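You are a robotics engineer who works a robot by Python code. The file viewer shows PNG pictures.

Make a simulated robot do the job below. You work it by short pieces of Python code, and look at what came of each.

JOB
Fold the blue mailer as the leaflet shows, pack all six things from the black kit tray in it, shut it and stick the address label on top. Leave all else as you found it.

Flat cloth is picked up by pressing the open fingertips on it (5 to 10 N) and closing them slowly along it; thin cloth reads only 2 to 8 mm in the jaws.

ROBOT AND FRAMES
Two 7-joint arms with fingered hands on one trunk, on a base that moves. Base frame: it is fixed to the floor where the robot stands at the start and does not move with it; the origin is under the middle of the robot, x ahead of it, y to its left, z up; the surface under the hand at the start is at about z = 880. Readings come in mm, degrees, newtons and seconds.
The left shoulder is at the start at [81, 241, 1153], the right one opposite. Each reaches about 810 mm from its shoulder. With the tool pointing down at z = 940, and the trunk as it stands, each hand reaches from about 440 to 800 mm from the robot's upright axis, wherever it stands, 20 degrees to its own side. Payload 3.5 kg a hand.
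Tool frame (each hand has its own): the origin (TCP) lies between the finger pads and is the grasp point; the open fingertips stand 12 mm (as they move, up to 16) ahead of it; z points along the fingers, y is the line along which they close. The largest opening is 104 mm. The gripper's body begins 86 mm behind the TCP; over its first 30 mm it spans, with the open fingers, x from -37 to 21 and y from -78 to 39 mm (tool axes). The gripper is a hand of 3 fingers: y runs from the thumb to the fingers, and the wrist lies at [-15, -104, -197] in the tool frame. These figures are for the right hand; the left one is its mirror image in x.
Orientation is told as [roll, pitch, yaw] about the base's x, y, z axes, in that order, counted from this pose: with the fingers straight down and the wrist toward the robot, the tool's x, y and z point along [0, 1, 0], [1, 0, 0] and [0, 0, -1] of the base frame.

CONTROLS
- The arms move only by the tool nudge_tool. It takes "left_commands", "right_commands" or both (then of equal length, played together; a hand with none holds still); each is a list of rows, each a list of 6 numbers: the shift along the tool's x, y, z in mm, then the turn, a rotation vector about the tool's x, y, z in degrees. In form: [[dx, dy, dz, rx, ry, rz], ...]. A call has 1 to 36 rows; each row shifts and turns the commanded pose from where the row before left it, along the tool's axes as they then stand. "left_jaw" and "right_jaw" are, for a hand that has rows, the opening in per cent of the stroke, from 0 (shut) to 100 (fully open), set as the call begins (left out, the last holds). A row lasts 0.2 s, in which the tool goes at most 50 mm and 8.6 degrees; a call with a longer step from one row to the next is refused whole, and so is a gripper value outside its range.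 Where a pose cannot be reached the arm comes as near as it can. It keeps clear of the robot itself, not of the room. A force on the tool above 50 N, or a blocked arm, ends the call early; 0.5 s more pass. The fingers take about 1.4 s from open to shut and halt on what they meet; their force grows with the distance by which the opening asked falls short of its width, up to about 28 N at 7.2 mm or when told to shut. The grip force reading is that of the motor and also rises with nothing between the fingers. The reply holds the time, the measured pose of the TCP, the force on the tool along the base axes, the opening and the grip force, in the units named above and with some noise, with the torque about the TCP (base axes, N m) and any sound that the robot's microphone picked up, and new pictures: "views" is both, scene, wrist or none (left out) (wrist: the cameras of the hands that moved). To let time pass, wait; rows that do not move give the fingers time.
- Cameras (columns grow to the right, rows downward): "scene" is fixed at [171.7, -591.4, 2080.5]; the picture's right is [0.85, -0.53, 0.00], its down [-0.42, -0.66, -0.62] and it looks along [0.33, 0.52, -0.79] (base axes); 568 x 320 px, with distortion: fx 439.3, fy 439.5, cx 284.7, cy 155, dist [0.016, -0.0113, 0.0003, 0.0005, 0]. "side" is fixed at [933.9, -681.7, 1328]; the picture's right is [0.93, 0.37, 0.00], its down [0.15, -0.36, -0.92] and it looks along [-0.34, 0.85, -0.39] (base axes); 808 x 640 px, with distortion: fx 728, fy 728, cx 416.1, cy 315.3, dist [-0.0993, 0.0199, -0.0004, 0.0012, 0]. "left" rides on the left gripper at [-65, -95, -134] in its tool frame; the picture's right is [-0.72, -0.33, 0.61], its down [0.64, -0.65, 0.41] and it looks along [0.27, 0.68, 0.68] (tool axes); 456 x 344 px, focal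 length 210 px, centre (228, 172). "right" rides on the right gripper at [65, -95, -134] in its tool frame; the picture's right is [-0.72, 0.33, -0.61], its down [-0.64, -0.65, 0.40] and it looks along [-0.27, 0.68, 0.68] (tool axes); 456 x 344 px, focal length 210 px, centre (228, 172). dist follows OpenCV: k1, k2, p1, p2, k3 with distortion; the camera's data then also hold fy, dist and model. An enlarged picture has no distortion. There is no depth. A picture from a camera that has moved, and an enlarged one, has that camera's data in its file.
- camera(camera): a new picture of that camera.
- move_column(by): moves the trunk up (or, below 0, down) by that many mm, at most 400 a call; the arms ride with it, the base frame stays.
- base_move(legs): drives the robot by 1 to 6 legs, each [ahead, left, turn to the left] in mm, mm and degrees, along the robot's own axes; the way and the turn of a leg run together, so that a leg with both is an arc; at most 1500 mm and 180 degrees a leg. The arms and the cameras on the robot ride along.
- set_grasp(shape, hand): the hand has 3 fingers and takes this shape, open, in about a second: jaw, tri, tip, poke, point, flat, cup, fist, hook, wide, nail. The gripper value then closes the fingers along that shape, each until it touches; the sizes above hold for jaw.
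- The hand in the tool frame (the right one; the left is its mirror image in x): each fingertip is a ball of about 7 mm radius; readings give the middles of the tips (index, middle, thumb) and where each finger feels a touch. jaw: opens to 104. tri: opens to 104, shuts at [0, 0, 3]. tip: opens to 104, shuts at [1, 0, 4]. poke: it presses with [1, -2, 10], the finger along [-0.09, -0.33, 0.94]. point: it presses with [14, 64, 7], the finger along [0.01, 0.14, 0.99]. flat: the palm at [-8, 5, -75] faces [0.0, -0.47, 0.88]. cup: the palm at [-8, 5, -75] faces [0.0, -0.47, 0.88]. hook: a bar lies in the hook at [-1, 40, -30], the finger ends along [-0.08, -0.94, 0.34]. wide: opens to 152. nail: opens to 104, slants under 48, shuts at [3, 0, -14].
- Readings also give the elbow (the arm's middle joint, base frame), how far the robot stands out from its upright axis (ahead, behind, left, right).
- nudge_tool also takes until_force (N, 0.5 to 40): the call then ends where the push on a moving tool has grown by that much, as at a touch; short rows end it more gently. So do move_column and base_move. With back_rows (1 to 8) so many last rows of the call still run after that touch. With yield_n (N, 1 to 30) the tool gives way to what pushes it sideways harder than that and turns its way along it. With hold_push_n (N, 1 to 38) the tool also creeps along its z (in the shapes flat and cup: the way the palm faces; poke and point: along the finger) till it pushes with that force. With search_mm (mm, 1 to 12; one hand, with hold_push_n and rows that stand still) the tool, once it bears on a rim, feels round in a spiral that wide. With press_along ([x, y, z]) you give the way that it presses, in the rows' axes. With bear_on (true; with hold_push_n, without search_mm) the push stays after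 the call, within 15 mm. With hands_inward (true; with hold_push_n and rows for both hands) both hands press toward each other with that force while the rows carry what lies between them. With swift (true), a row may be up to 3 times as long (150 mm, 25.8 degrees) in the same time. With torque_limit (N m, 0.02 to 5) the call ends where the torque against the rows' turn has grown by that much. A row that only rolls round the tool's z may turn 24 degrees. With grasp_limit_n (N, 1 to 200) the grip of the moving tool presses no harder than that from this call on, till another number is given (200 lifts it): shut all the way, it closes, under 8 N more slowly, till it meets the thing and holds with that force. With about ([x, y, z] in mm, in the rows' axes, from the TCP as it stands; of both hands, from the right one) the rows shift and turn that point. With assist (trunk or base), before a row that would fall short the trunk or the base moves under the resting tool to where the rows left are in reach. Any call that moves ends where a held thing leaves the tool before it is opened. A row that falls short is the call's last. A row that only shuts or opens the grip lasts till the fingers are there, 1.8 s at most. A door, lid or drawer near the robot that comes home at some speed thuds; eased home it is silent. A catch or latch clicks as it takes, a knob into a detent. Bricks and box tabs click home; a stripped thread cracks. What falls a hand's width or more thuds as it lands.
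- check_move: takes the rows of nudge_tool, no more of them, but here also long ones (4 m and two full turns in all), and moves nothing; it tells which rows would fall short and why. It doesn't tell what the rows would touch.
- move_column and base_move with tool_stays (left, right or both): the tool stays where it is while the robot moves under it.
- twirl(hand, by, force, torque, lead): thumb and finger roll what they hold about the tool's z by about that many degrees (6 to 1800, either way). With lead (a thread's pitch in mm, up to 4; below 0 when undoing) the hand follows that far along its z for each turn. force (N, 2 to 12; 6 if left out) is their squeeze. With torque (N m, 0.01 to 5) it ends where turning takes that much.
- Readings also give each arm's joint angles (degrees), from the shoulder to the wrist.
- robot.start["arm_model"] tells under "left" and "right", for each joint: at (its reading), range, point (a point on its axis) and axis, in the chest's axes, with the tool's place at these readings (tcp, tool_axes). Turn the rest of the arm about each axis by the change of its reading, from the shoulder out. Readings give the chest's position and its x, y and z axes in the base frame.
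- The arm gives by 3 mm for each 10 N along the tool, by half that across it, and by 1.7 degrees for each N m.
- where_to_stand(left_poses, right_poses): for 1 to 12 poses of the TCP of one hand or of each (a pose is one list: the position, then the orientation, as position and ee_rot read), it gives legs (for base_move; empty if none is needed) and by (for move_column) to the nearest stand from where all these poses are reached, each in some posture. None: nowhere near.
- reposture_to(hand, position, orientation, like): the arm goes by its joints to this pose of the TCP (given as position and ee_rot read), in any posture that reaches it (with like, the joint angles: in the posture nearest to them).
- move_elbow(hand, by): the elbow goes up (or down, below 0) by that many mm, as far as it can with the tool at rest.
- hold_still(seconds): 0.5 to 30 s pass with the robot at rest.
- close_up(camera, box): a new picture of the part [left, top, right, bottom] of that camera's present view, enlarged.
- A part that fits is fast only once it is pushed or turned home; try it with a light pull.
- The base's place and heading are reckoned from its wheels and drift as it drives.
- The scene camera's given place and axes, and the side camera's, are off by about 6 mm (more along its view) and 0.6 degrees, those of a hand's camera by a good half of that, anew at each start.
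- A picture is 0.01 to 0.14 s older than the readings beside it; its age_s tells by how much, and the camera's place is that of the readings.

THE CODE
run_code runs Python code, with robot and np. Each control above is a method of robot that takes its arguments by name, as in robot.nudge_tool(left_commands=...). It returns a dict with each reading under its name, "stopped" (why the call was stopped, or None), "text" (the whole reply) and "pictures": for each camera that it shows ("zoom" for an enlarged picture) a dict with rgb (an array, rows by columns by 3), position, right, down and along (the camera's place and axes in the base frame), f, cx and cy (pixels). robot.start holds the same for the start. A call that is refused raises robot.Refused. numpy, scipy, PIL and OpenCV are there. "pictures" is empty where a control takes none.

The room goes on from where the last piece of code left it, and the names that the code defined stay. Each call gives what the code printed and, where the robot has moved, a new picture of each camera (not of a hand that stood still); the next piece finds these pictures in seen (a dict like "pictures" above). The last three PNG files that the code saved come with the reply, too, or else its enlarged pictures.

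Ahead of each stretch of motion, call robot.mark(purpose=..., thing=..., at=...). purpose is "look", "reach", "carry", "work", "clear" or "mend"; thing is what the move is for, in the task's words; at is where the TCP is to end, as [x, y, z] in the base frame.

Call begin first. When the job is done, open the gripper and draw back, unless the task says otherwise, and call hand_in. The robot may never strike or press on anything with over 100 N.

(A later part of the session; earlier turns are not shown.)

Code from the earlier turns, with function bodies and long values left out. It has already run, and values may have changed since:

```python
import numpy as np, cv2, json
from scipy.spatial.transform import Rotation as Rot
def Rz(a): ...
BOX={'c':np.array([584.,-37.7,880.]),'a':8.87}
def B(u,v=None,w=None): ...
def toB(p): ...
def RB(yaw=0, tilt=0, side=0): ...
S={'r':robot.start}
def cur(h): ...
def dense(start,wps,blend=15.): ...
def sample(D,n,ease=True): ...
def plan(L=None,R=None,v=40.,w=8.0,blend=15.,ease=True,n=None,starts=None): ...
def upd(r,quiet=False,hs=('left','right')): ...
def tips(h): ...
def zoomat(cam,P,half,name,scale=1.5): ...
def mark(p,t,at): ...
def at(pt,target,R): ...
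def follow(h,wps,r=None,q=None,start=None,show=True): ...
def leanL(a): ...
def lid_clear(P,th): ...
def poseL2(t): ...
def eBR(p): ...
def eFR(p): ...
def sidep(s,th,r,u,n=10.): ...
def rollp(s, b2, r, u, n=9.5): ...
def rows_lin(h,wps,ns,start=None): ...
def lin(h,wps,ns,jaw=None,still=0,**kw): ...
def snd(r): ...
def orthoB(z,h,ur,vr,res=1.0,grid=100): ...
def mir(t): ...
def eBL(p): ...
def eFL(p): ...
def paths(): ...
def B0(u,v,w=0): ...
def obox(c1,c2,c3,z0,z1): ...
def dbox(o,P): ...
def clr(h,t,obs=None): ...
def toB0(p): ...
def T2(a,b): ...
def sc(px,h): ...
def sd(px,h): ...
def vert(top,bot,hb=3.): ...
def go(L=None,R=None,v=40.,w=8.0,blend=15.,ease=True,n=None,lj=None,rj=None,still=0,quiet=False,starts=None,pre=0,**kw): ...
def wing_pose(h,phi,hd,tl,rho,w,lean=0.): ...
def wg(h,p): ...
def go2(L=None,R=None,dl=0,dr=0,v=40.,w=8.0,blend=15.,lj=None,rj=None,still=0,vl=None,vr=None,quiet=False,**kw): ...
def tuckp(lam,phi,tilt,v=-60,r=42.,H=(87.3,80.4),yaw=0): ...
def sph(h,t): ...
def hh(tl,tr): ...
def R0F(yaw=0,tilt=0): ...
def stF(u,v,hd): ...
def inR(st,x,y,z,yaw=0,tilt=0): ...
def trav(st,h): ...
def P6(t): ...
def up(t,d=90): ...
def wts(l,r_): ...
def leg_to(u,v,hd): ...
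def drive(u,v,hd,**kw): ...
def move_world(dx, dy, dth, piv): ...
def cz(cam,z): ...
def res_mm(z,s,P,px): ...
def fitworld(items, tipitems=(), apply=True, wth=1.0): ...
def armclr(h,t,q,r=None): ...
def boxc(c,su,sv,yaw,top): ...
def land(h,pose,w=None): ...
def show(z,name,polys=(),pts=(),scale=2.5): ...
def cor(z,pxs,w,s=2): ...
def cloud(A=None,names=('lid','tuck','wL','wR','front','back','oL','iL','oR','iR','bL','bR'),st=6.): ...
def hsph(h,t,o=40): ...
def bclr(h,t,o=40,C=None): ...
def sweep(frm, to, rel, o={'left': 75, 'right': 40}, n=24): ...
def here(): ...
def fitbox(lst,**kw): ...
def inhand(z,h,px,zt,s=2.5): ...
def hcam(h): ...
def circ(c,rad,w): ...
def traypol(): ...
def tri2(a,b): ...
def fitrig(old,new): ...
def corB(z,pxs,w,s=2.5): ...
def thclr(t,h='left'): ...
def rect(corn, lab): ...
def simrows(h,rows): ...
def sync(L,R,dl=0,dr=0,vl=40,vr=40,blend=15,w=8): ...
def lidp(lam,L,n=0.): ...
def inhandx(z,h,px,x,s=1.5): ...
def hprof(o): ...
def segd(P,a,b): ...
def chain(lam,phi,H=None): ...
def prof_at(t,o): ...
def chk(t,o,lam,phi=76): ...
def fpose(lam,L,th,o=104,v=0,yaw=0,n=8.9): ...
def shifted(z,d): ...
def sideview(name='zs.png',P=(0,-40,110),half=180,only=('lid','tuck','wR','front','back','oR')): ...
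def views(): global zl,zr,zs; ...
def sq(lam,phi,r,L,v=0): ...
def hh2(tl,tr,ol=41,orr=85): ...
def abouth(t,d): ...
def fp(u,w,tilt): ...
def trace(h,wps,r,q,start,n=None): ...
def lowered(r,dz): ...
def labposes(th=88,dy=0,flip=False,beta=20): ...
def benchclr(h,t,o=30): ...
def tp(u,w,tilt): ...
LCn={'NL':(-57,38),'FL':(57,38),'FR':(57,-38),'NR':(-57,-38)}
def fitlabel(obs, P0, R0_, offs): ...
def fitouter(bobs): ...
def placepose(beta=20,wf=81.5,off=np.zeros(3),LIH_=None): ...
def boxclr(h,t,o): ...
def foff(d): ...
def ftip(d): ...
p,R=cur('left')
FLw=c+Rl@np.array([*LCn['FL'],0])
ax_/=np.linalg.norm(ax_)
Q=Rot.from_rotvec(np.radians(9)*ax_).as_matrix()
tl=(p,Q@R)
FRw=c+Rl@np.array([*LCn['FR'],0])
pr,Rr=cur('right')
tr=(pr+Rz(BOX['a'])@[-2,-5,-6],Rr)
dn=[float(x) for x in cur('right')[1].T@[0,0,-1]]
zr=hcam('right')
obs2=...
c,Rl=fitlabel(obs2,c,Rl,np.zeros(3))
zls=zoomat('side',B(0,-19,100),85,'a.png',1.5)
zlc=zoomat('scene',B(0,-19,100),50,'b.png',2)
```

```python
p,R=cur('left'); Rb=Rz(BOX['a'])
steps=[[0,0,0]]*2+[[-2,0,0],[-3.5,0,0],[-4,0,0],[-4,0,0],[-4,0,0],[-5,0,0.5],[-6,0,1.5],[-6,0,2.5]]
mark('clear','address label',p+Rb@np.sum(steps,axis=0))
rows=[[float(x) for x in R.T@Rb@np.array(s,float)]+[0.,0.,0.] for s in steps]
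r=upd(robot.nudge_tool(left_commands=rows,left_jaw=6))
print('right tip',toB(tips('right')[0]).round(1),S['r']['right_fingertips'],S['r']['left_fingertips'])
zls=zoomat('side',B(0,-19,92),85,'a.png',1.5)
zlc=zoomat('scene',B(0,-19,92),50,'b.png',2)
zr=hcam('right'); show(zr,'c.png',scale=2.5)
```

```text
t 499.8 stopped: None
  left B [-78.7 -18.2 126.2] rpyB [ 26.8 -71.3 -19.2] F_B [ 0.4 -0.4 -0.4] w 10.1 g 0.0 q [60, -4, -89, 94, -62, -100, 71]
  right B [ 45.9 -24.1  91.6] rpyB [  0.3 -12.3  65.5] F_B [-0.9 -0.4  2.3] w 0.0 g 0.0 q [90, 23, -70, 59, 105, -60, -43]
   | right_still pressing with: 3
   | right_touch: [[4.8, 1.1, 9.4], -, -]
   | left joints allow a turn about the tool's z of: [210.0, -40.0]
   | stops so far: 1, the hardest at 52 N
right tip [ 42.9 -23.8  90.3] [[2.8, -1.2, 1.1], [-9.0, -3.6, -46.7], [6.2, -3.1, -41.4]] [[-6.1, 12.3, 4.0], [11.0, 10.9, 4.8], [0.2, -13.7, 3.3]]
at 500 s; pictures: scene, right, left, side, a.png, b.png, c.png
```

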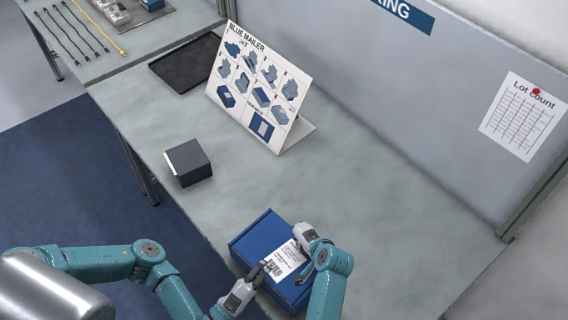

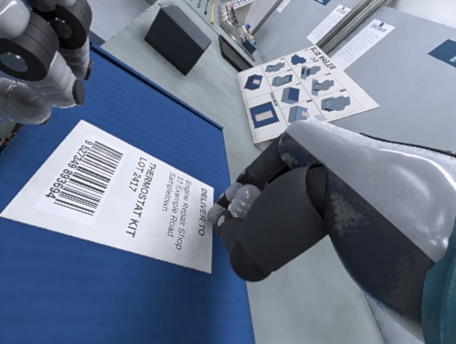

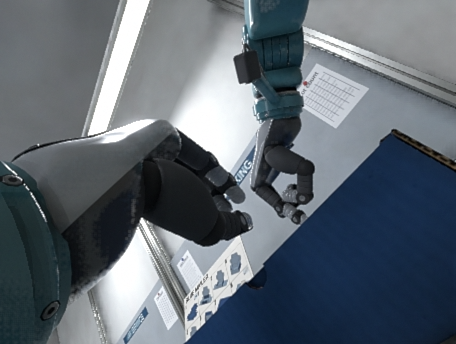

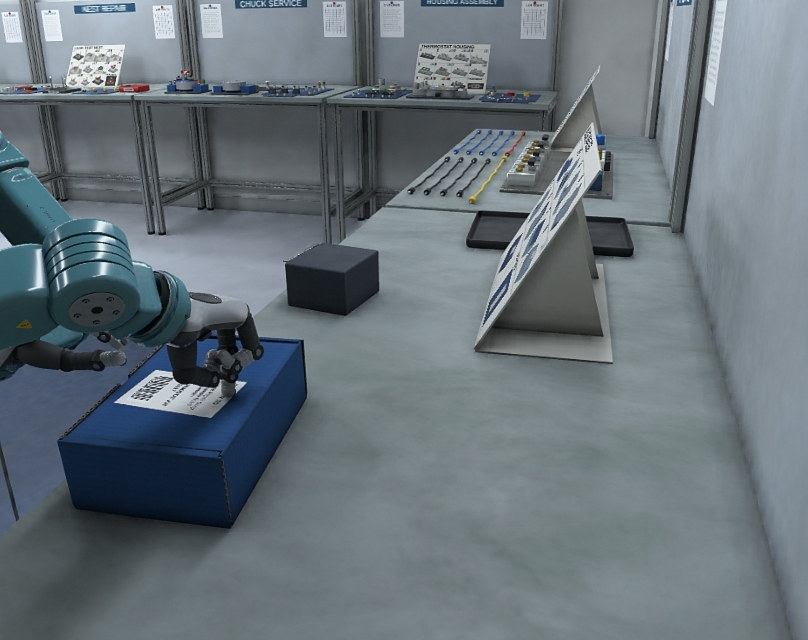

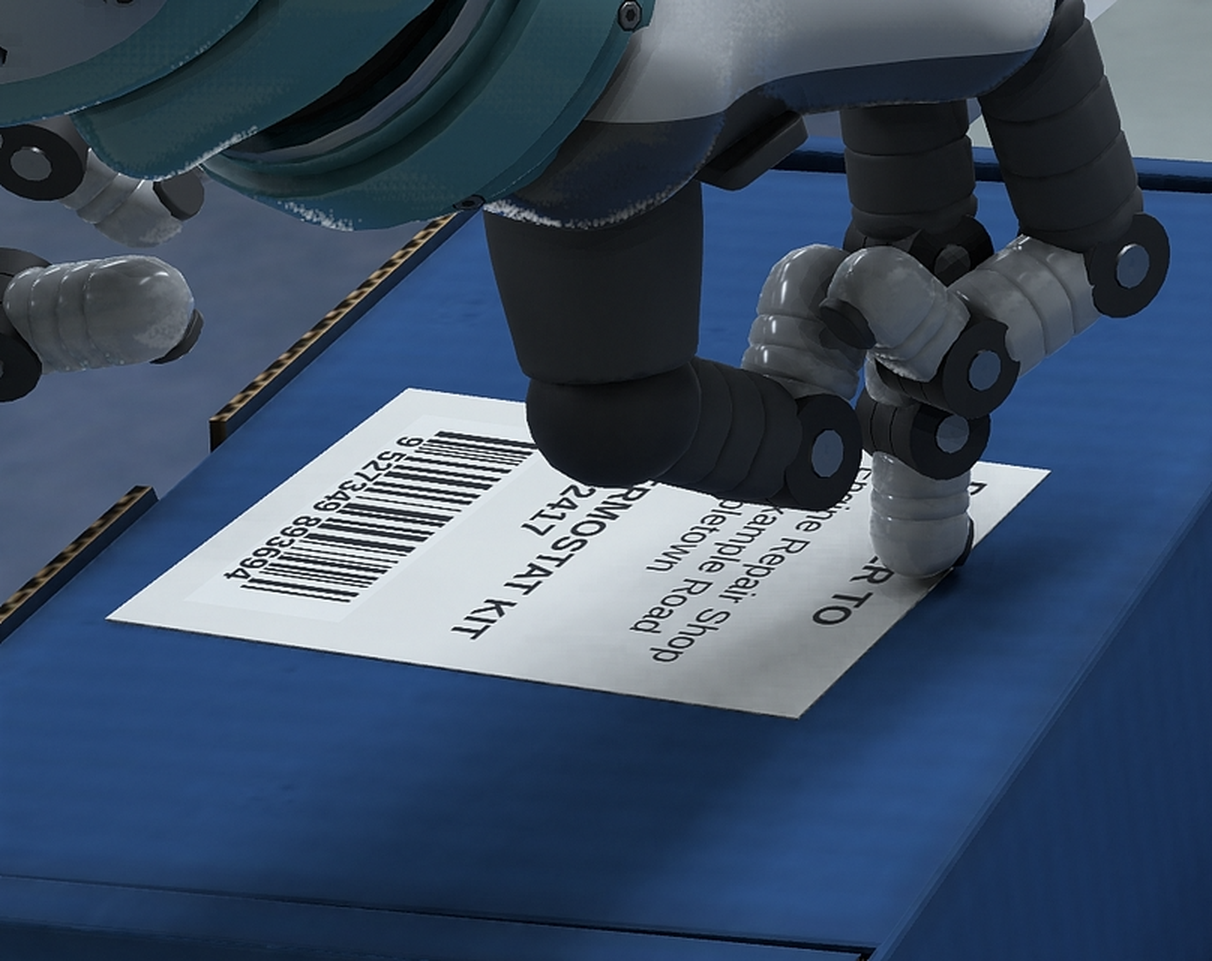

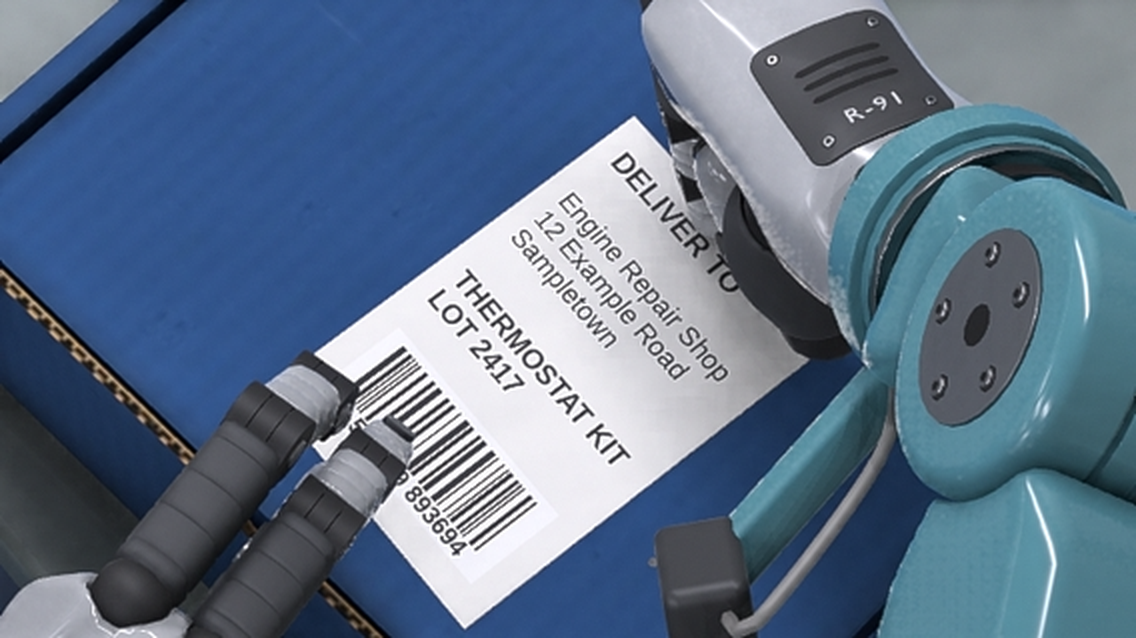

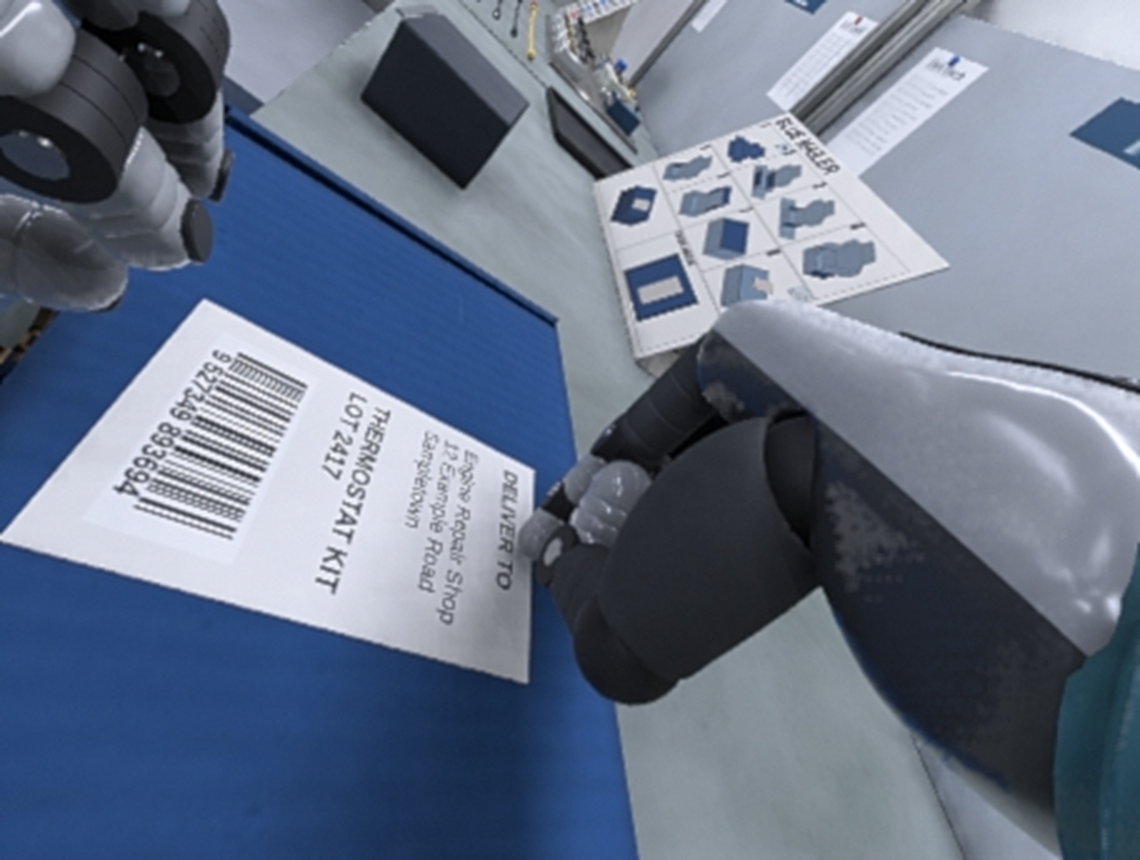

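```python
obs2=[(zls,1.5,'NR',(106,618),1),(zls,1.5,'FR',(800,716),1),(zls,1.5,'FL',(1050,471),1),(zls,1.5,'NL',(411,389),1),
      (zlc,2,'FL',(634,116),1),(zlc,2,'NR',(465,629),1)]
c,Rl=fitlabel(obs2,B(0,-20,80),Rz(BOX['a']),np.zeros(3))
print('centre',toB(c).round(1),'rpy',Rot.from_matrix(Rz(-BOX['a'])@Rl).as_euler('xyz',degrees=True).round(1))
for k in LCn: print(k,toB(c+Rl@np.array([*LCn[k],0])).round(1))
# leaflet's view from above: homography of box outline
src=np.array([[542,315],[734,471],[665,624],[481,467]],np.float32); dst=np.array([[83,126.5],[83,-126.5],[-83,-126.5],[-83,126.5]],np.float32)
H=cv2.getPerspectiveTransform(src,dst); q=cv2.perspectiveTransform(np.array([[[614,406],[669,452],[626,558],[571,511]]],np.float32),H)[0]; print('leaflet',q.round(1),q.mean(0))
```

```text
res [-0.2  0.3 -0.4  0.2  0.2  0.  -0.5  0.2  0.1 -0.3 -0.1 -0.8]
centre [ -6.6 -19.   80.1] rpy [ 0.  -0.8 -6.8]
NL [-58.6  25.5  79.3]
FL [54.5 12.  80.9]
FR [ 45.5 -63.5  80.8]
NR [-67.7 -50.   79.2]
leaflet [[ 57.3  15.8]
 [ 56.6 -57.1]
 [-56.4 -60.3]
 [-56.1  14.5]] [  0.3 -21.8]
at 500 s; pictures: none, as the robot has not moved
```

```python
pr,Rr=cur('right'); d=Rb@np.array([8.5,2.0,0])
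mark('work','address label',pr+d)
row=[float(x) for x in Rr.T@d/5]+[0.,0.,0.]
r=upd(robot.nudge_tool(right_commands=[row]*5+[[0.]*6],hold_push_n=2,press_along=dn))
print('right tip',toB(tips('right')[0]).round(1),S['r']['right_fingertips'])
zls=zoomat('side',B(0,-19,92),85,'a.png',1.5)
zlc=zoomat('scene',B(0,-19,92),50,'b.png',2)
zr=hcam('right'); show(zr,'c.png',scale=2.5)
```

```text
t 501.5 stopped: None
  left B [-78.6 -18.3 126.4] rpyB [ 26.8 -71.3 -19.2] F_B [-0.7  0.3  0.3] w 10.1 g 0.0 q [60, -4, -89, 94, -62, -100, 71]
  right B [ 53.9 -22.4  91.1] rpyB [  0.3 -12.3  65.5] F_B [-1.3 -1.2  2.4] w 0.0 g 0.0 q [90, 20, -69, 54, 106, -61, -46]
   | right_touch: [[4.4, 4.7, 11.5], -, -]
   | right joints allow a turn about the tool's z of: [150.0, -20.0]
   | stops so far: 1, the hardest at 52 N
right tip [ 53.5 -19.8  88.8] [[1.4, 1.6, 2.7], [-9.0, -3.6, -46.7], [6.2, -3.1, -41.4]]
at 502 s; pictures: scene, right, side, a.png, b.png, c.png
```

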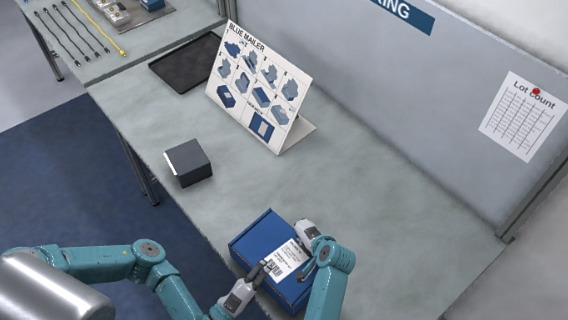

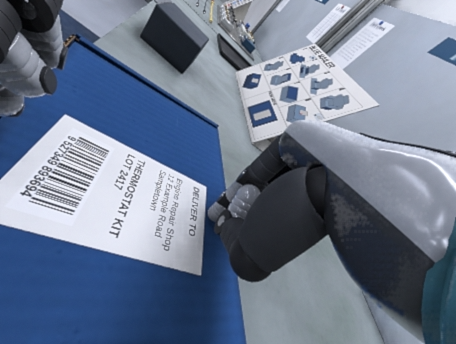

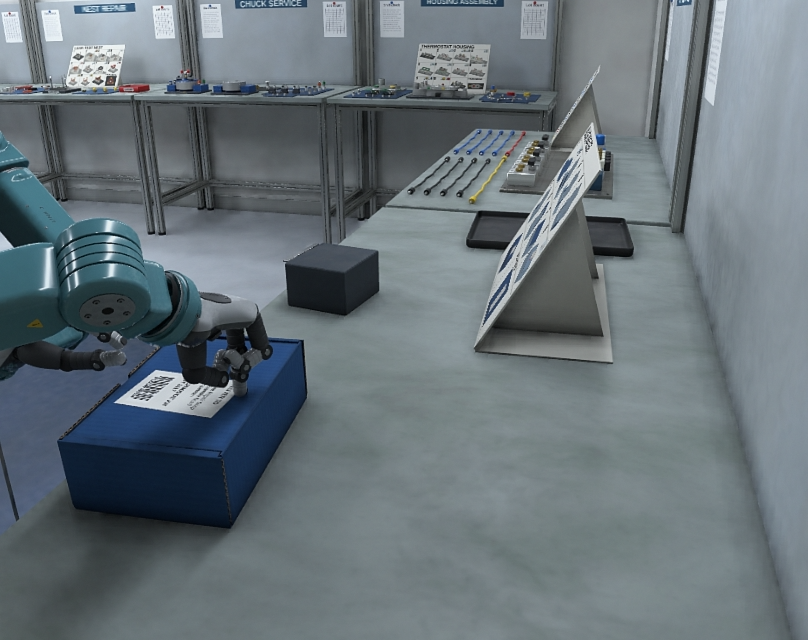

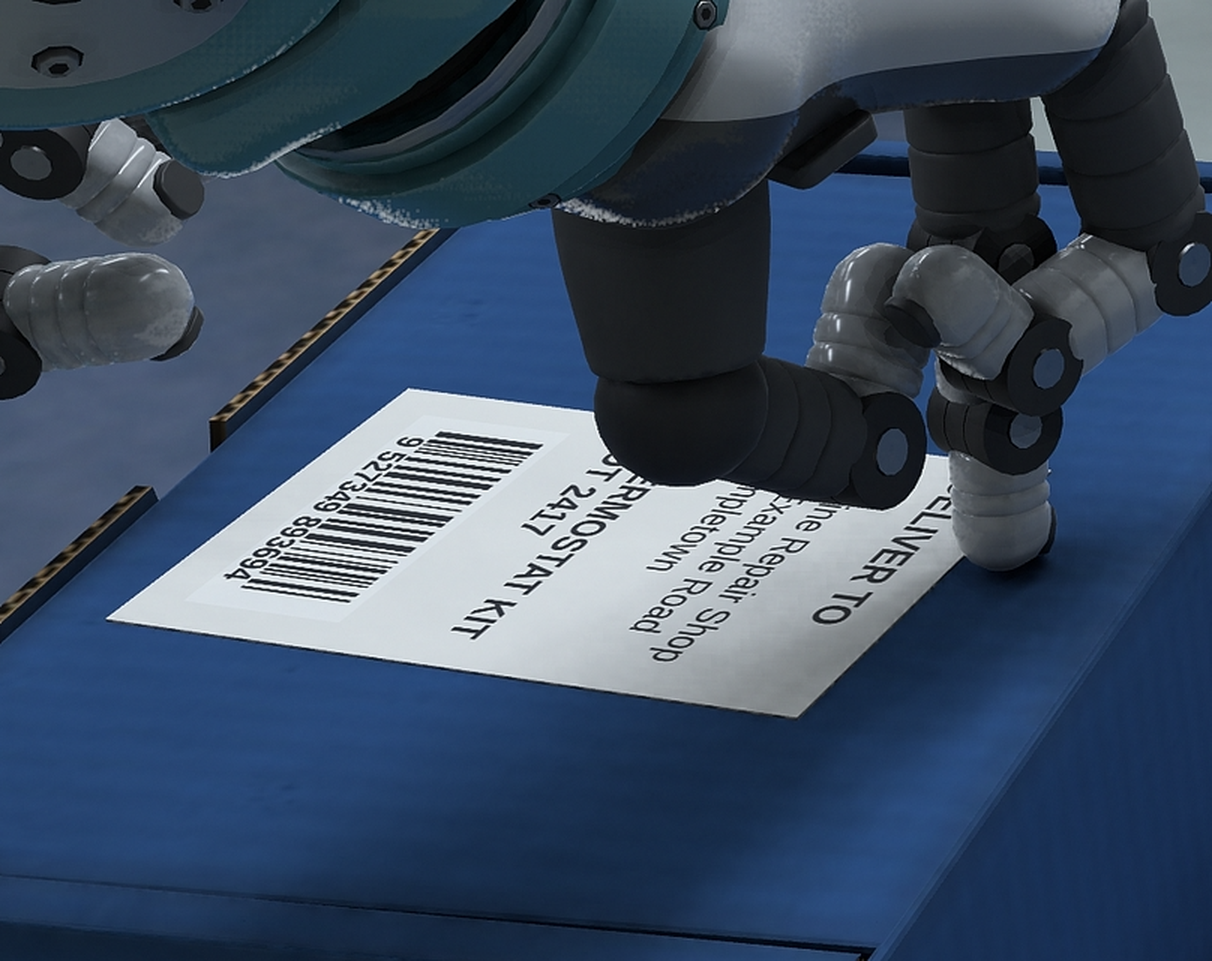

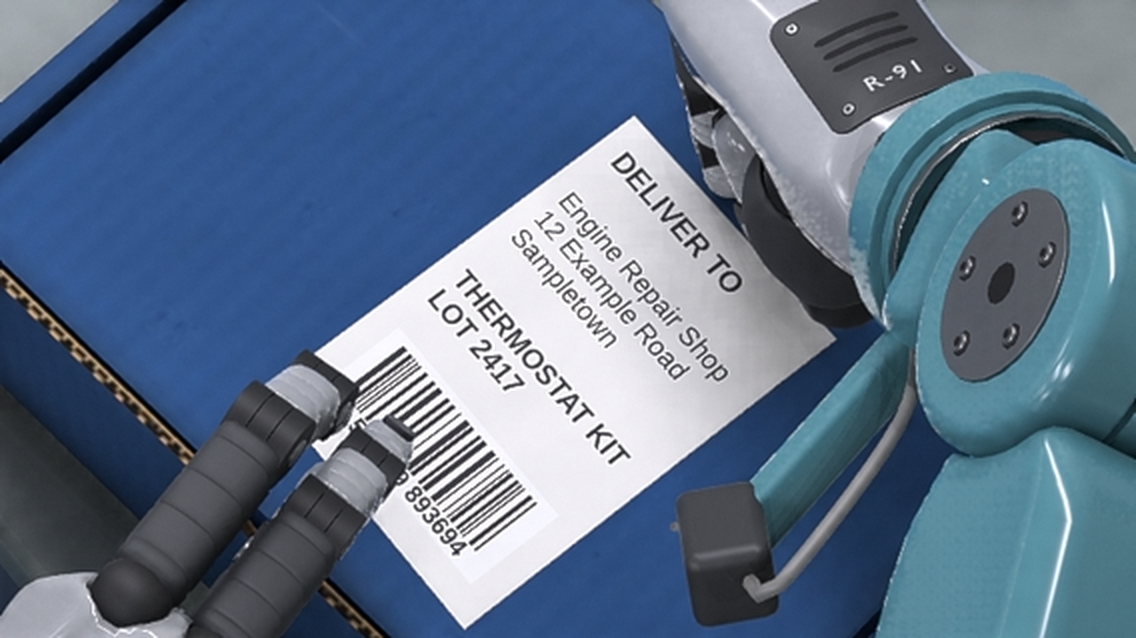

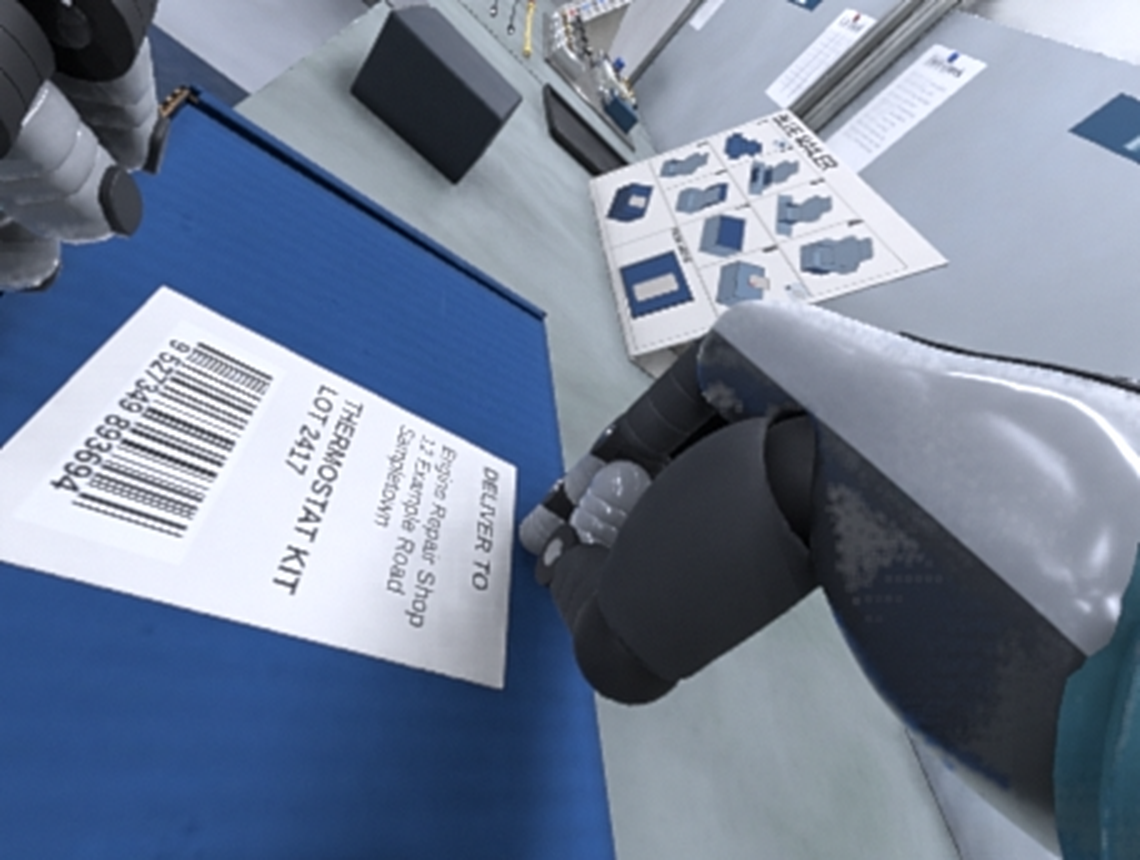

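```python
OFFR=np.array([5.5,2.0,0.])          # fixed cameras minus right hand
TIP=np.array([2.8,1.3,3.2])
Pe=toB(c+Rl@np.array([-57-7.5,-26,0]))
RP2=RB(52,10)
hovN=at(TIP,B(np.r_[Pe[:2],79.3+9.3+5]-OFFR),RP2)
pr,Rr=cur('right')
pathR=[(pr+Rb@[-6,0,16],Rr),(hovN[0]+Rb@[12,0,12],RP2),hovN]
p,R=cur('left')
restL=(B(-135,215,235),RB(-5,55))
pathL=[(p+Rb@[-28,25,38],R),restL]
rows=plan(pathL,pathR,v=32,w=6,blend=12); N=len(rows['left']); print(N)
pL=sample(dense(cur('left'),pathL,12),N); pR=sample(dense(cur('right'),pathR,12),N)
print([hh2(a,b,min(76,10+22*(i+1)),0) for i,(a,b) in enumerate(zip(pL,pR))])
print([float(boxclr('left',a,min(76,10+22*(i+1)))[0]) for i,a in enumerate(pL)])
print([toB(b[0]+b[1]@TIP).round(0).tolist() for b in pR])
print(robot.check_move(left_commands=rows['left'],right_commands=rows['right'])['text'])
follow('left',pathL); follow('right',pathR)
```

```text
11
[59, 66, 79, 92, 107, 122, 142, 166, 193, 216, 226]
[22.8, 33.3, 47.7, 59.7, 71.1, 82.5, 94.1, 110.0, 130.7, 148.3, 157.0]
[[50.0, -20.0, 93.0], [43.0, -20.0, 100.0], [29.0, -22.0, 104.0], [14.0, -25.0, 105.0], [-2.0, -28.0, 105.0], [-18.0, -31.0, 105.0], [-34.0, -33.0, 105.0], [-50.0, -36.0, 105.0], [-65.0, -38.0, 103.0], [-75.0, -39.0, 97.0], [-79.0, -39.0, 94.0]]
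left hand would fall short: row 8, 9, 10, 11 (row 8: joint 4 at its end (1 is at the shoulder); short by 24.0 mm and 2.0 degrees; the last pose is in reach with the trunk moved by 150.0 mm; with assist the robot looks for a place from which the rows are in reach)
left fingertips at the last pose, as now bent (base frame): [[279.0, 5.0, 1123.0], [277.0, 22.0, 1122.0], [264.0, 10.0, 1104.0]]
right fingertips at the last pose, as now bent (base frame): [[369.0, -232.0, 973.0], [372.0, -250.0, 1022.0], [360.0, -241.0, 1016.0]]
   left [54, -1, -83, 107, -68, -98, 58] err 0.0 margin 16 elbowB [-289.  272.   55.]
   left [36, 22, -33, 144, -21, -95, 31] err 123.2 margin 0 elbowB [-344.  409.   22.]
   right [91, 22, -69, 58, 105, -62, -42] err 0.0 margin 45 elbowB [-253. -266.  235.]
   right [93, 46, -77, 106, 84, -52, 4] err 0.0 margin 38 elbowB [-319. -370.  245.]
   right [91, 47, -78, 109, 82, -50, 6] err 0.0 margin 35 elbowB [-326. -376.  240.]
at 502 s; pictures: scene, side
```

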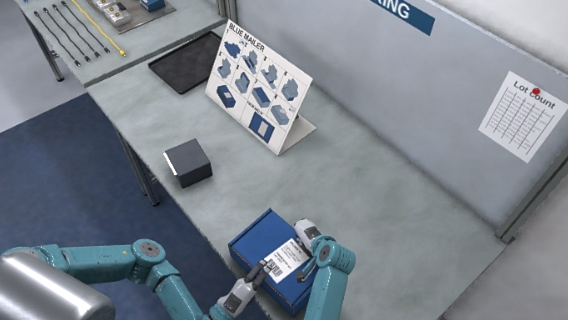

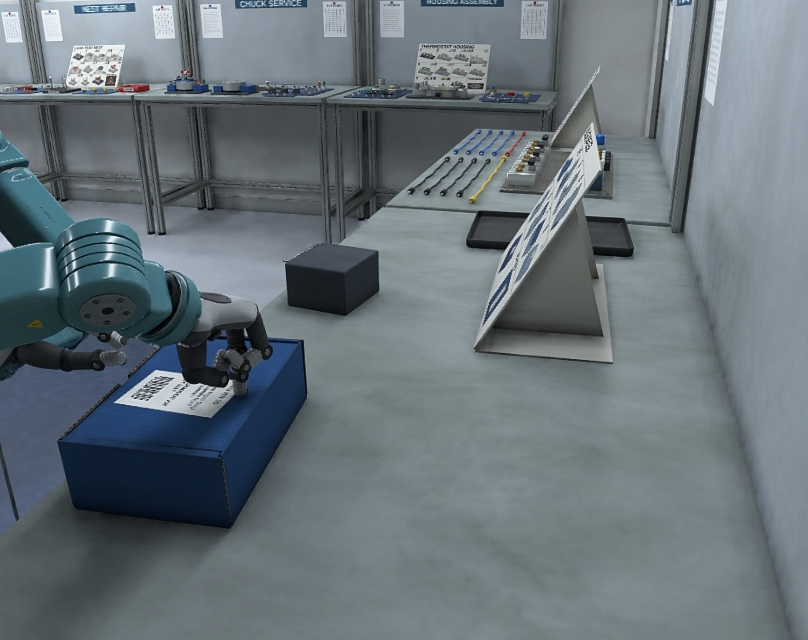

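```python
Pe=toB(c+Rl@np.array([-57-6.0,-24,0]))
hovN=at(TIP,B(np.r_[Pe[:2],79.0+8+5]-OFFR),RP2)
pathR=[(pr+Rb@[-6,0,16],Rr),(hovN[0]+Rb@[12,0,13],RP2),hovN]
restL=(B(-70,215,215),RB(-12,55))
pathL=[(p+Rb@[-20,30,36],R),restL]
rows=plan(pathL,pathR,v=32,w=6,blend=12); N=len(rows['left'])
pL=sample(dense(cur('left'),pathL,12),N); pR=sample(dense(cur('right'),pathR,12),N)
h_=[hh2(a,b,min(76,10+22*(i+1)),0) for i,(a,b) in enumerate(zip(pL,pR))]; b_=[float(boxclr('left',a,min(76,10+22*(i+1)))[0]) for i,a in enumerate(pL)]
print(N,h_,b_)
ck=robot.check_move(left_commands=rows['left'],right_commands=rows['right']); print(ck['text'])
if 'fall short' not in ck['text'] and min(h_)>35 and min(b_)>15:
    mark('reach','address label',hovN[0]-[0,0,5])
    r=go(L=pathL,R=pathR,v=32,w=6,blend=12,lj=50)
    print('right tip',toB(tips('right')[0]).round(1),S['r']['right_fingertips'])
    zls=zoomat('side',B(-35,-25,90),70,'a0.png',1.5); show(zls,'a.png',pts=[tips('right')[0]+Rb@OFFR],scale=1.5)
    zlc=zoomat('scene',B(0,-19,92),50,'b.png',2)
    zr=hcam('right'); show(zr,'c.png',scale=2.5)
```

```text
11 [59, 67, 75, 83, 88, 101, 121, 147, 176, 200, 211] [22.2, 29.9, 39.1, 45.5, 51.6, 58.2, 65.5, 79.7, 99.8, 117.2, 125.8]
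left hand would fall short: row 9, 10, 11 (row 9: joint 4 at its end (1 is at the shoulder); short by 17.0 mm and 2.0 degrees; the last pose is in reach with the trunk moved by 50.0 mm; with assist the robot looks for a place from which the rows are in reach)
left fingertips at the last pose, as now bent (base frame): [[343.0, 15.0, 1102.0], [343.0, 32.0, 1101.0], [328.0, 21.0, 1083.0]]
right fingertips at the last pose, as now bent (base frame): [[371.0, -230.0, 972.0], [374.0, -248.0, 1020.0], [361.0, -239.0, 1014.0]]
at 502 s; pictures: scene, side
```

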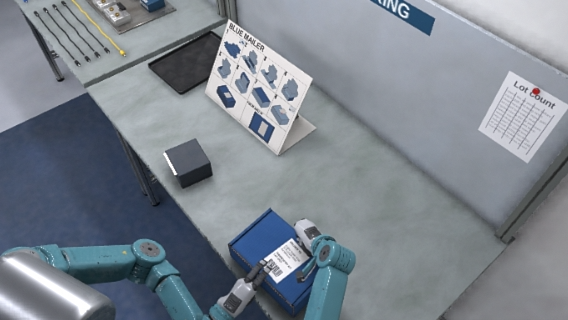

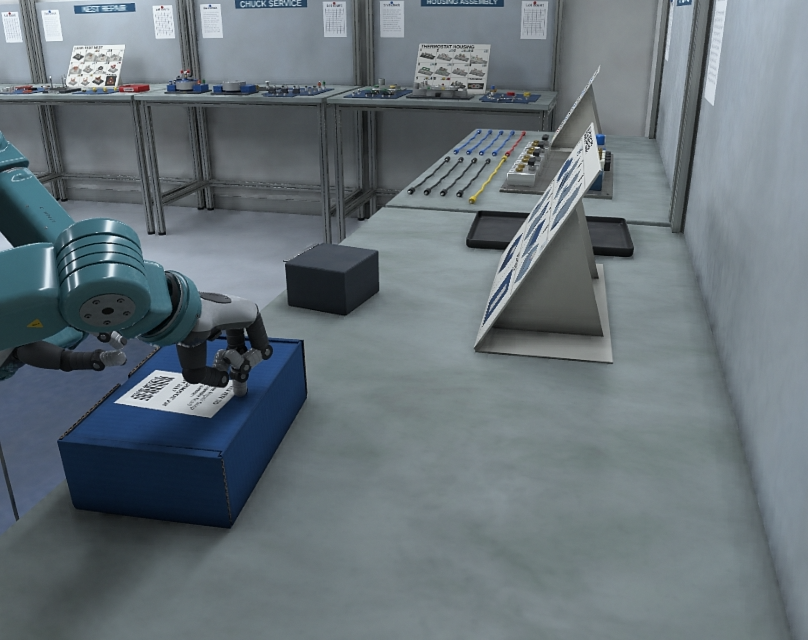

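```python
for cand in [((-60,215,190),(-15,72)),((-40,215,190),(-15,68)),((-20,215,190),(-15,65)),((0,215,190),(-15,62))]:
    restL=(B(*cand[0]),RB(*cand[1])); pathL=[(p+Rb@[-15,32,36],R),restL]
    rows=plan(pathL,pathR,v=32,w=6,blend=12); N=len(rows['left'])
    pL=sample(dense(cur('left'),pathL,12),N); pR=sample(dense(cur('right'),pathR,12),N)
    h_=[hh2(a,b,min(76,10+22*(i+1)),0) for i,(a,b) in enumerate(zip(pL,pR))]; b_=[float(boxclr('left',a,min(76,10+22*(i+1)))[0]) for i,a in enumerate(pL)]
    ck=robot.check_move(left_commands=rows['left'],right_commands=rows['right']); q_,e_=follow('left',pathL,show=False)
    print(cand,N,min(h_),min(b_),min(benchclr('left',a,76) for a in pL),ck['text'].split('\n')[0],q_.round(0),round(e_))
    ok='fall short' not in ck['text'] and min(h_)>35 and min(b_)>15 and q_[3]<138
    if ok: break
if ok:
    mark('reach','address label',hovN[0]-[0,0,5])
    r=go(L=pathL,R=pathR,v=32,w=6,blend=12,lj=50)
    print('right tip',toB(tips('right')[0]).round(1),S['r']['right_fingertips'])
    zls=zoomat('side',B(-35,-25,90),70,'a0.png',1.5); show(zls,'a.png',pts=[tips('right')[0]+Rb@OFFR],scale=1.5)
    zlc=zoomat('scene',B(0,-19,92),50,'b.png',2)
    zr=hcam('right'); show(zr,'c.png',scale=2.5)
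```

```text
((-60, 215, 190), (-15, 72)) 10 59 22.8 82 every row is in reach [ 57.  59. -72. 138. -48. -65.  96.] 0
((-40, 215, 190), (-15, 68)) 10 60 23.0 82 every row is in reach [ 58.  58. -68. 136. -39. -62.  92.] 0
t 504.0 stopped: None
  left B [-42.8 217.2 189.1] rpyB [ -0.3 -67.8 -14.3] F_B [-0.4 -0.2  0.6] w 74.4 g 0.0 q [60, 59, -70, 137, -40, -63, 93]
  right B [-75.7 -42.6  95. ] rpyB [-0.3 -9.8 52.4] F_B [0.6 0.1 0.3] w 0.0 g 0.0 q [90, 47, -77, 109, 81, -51, 6]
   | left joints allow a turn about the tool's z of: [90.0, -120.0]
   | right joints allow a turn about the tool's z of: [160.0, -170.0]
   | stops so far: 1, the hardest at 52 N
right tip [-76.7 -40.4  91.7] [[2.1, 0.5, 3.4], [-9.0, -3.6, -46.7], [6.2, -3.1, -41.4]]
at 504 s; pictures: scene, right, left, side, a.png, b.png, c.png
```

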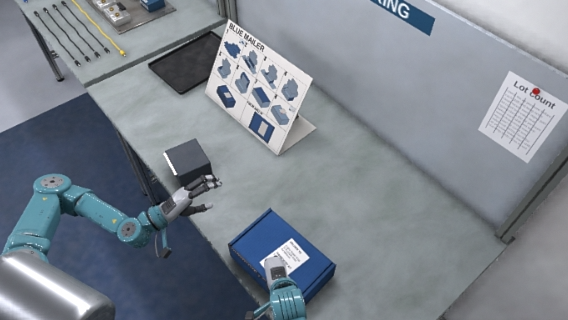

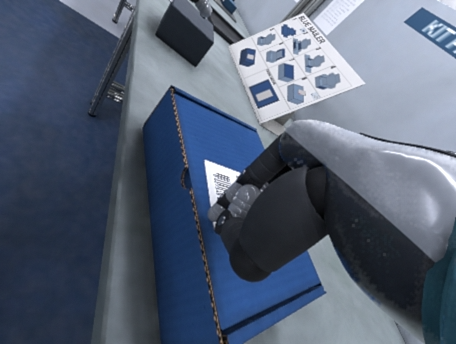

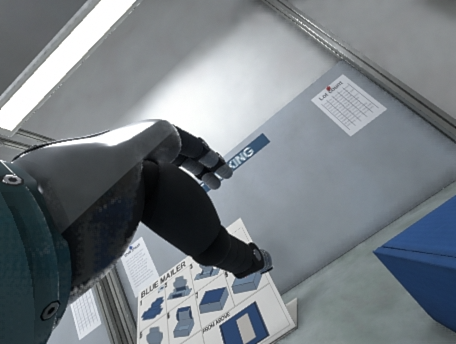

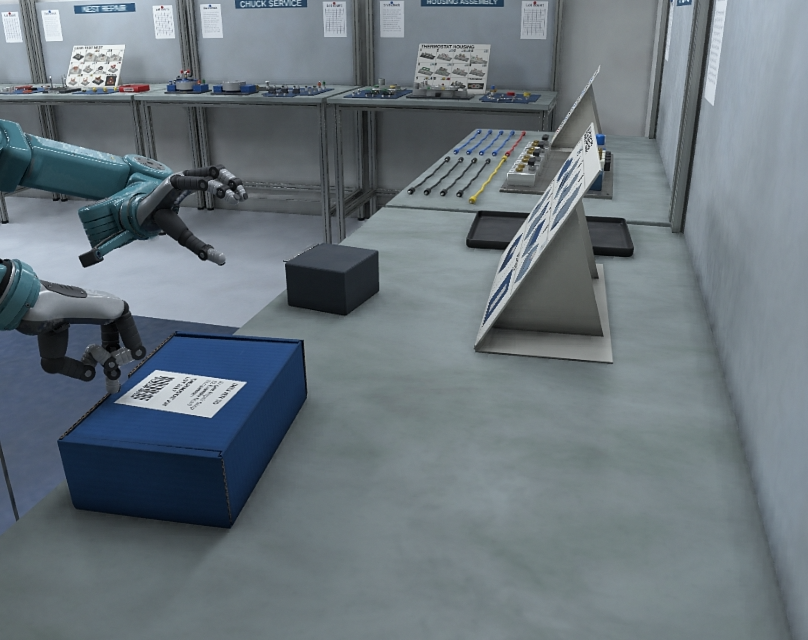

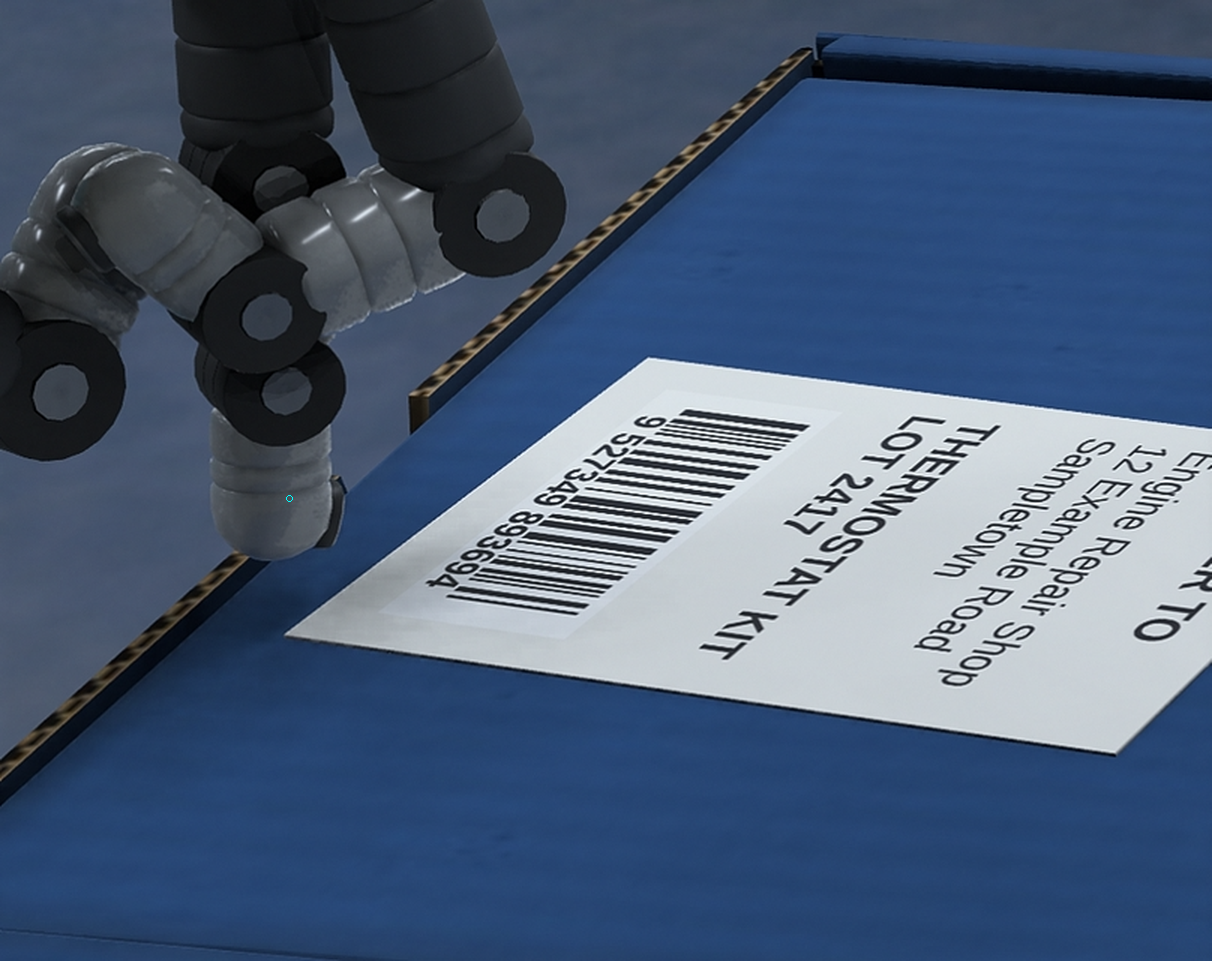

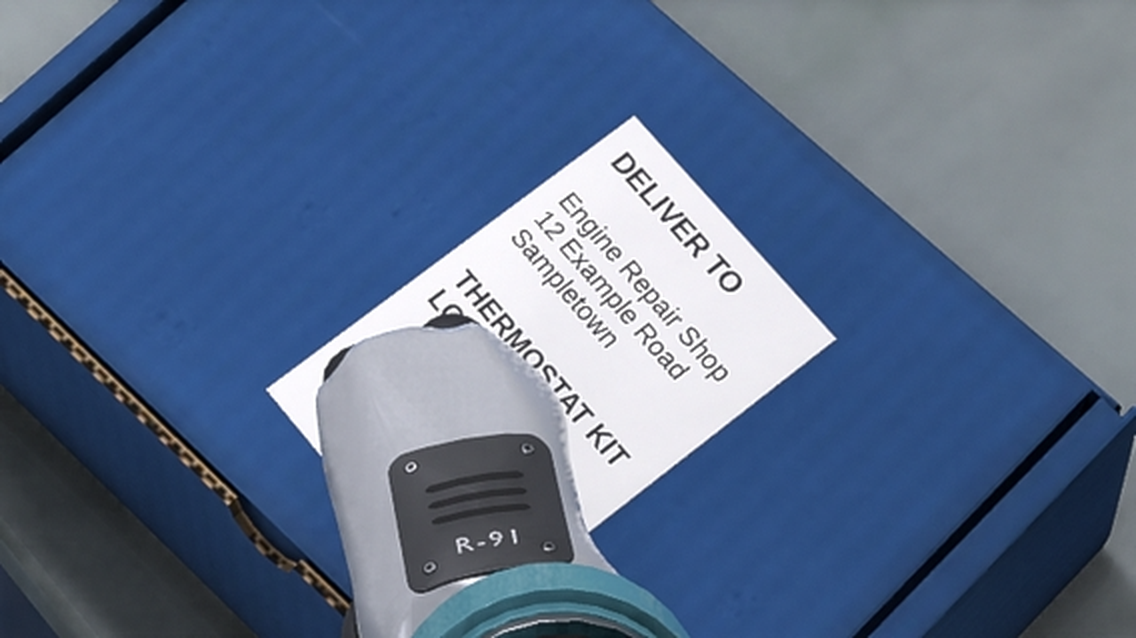

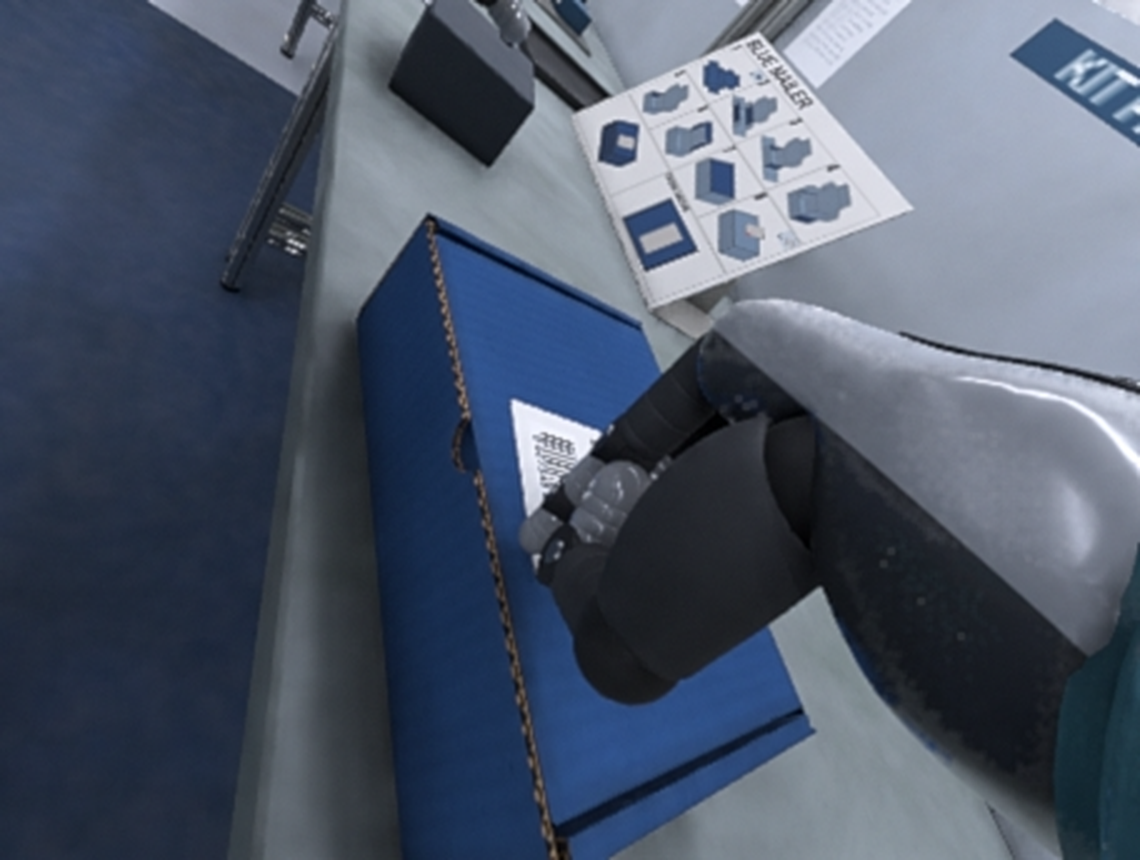

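```python
pr,Rr=cur('right'); dn=[float(x) for x in Rr.T@[0,0,-1]]
steps=[[0.5,0,-3],[0.5,0,-2.3],[0,0,0],[2,0,0],[2,-1.2,0],[2,-1.6,0],[2,-1.6,0],[2,-1.6,0],[2,-1.5,0],[0,0,0]]
mark('work','address label',pr+Rb@np.sum(steps,axis=0))
rows=[[float(x) for x in Rr.T@Rb@np.array(s,float)]+[0.,0.,0.] for s in steps]
r=upd(robot.nudge_tool(right_commands=rows,hold_push_n=1.2,press_along=dn),hs=['right'])
print('right tip',toB(tips('right')[0]).round(1),S['r']['right_fingertips'])
zls=zoomat('side',B(0,-19,92),85,'a.png',1.5)
zlc=zoomat('scene',B(0,-19,92),50,'b.png',2)
```

```text
t 506.3 stopped: None
  right B [-64.6 -49.8  88. ] rpyB [-0.3 -9.8 52.4] F_B [0.3 1.  2.8] w 0.0 g 0.1 q [89, 46, -77, 106, 83, -50, 2]
   | right_touch: [[5.4, 4.0, 11.0], -, -]
   | right joints allow a turn about the tool's z of: [170.0, -160.0]
   | stops so far: 1, the hardest at 52 N
right tip [-65.2 -48.1  85.1] [[1.6, 0.5, 3.0], [-9.0, -3.6, -46.7], [6.2, -3.1, -41.4]]
at 506 s; pictures: scene, right, side, a.png, b.png
```

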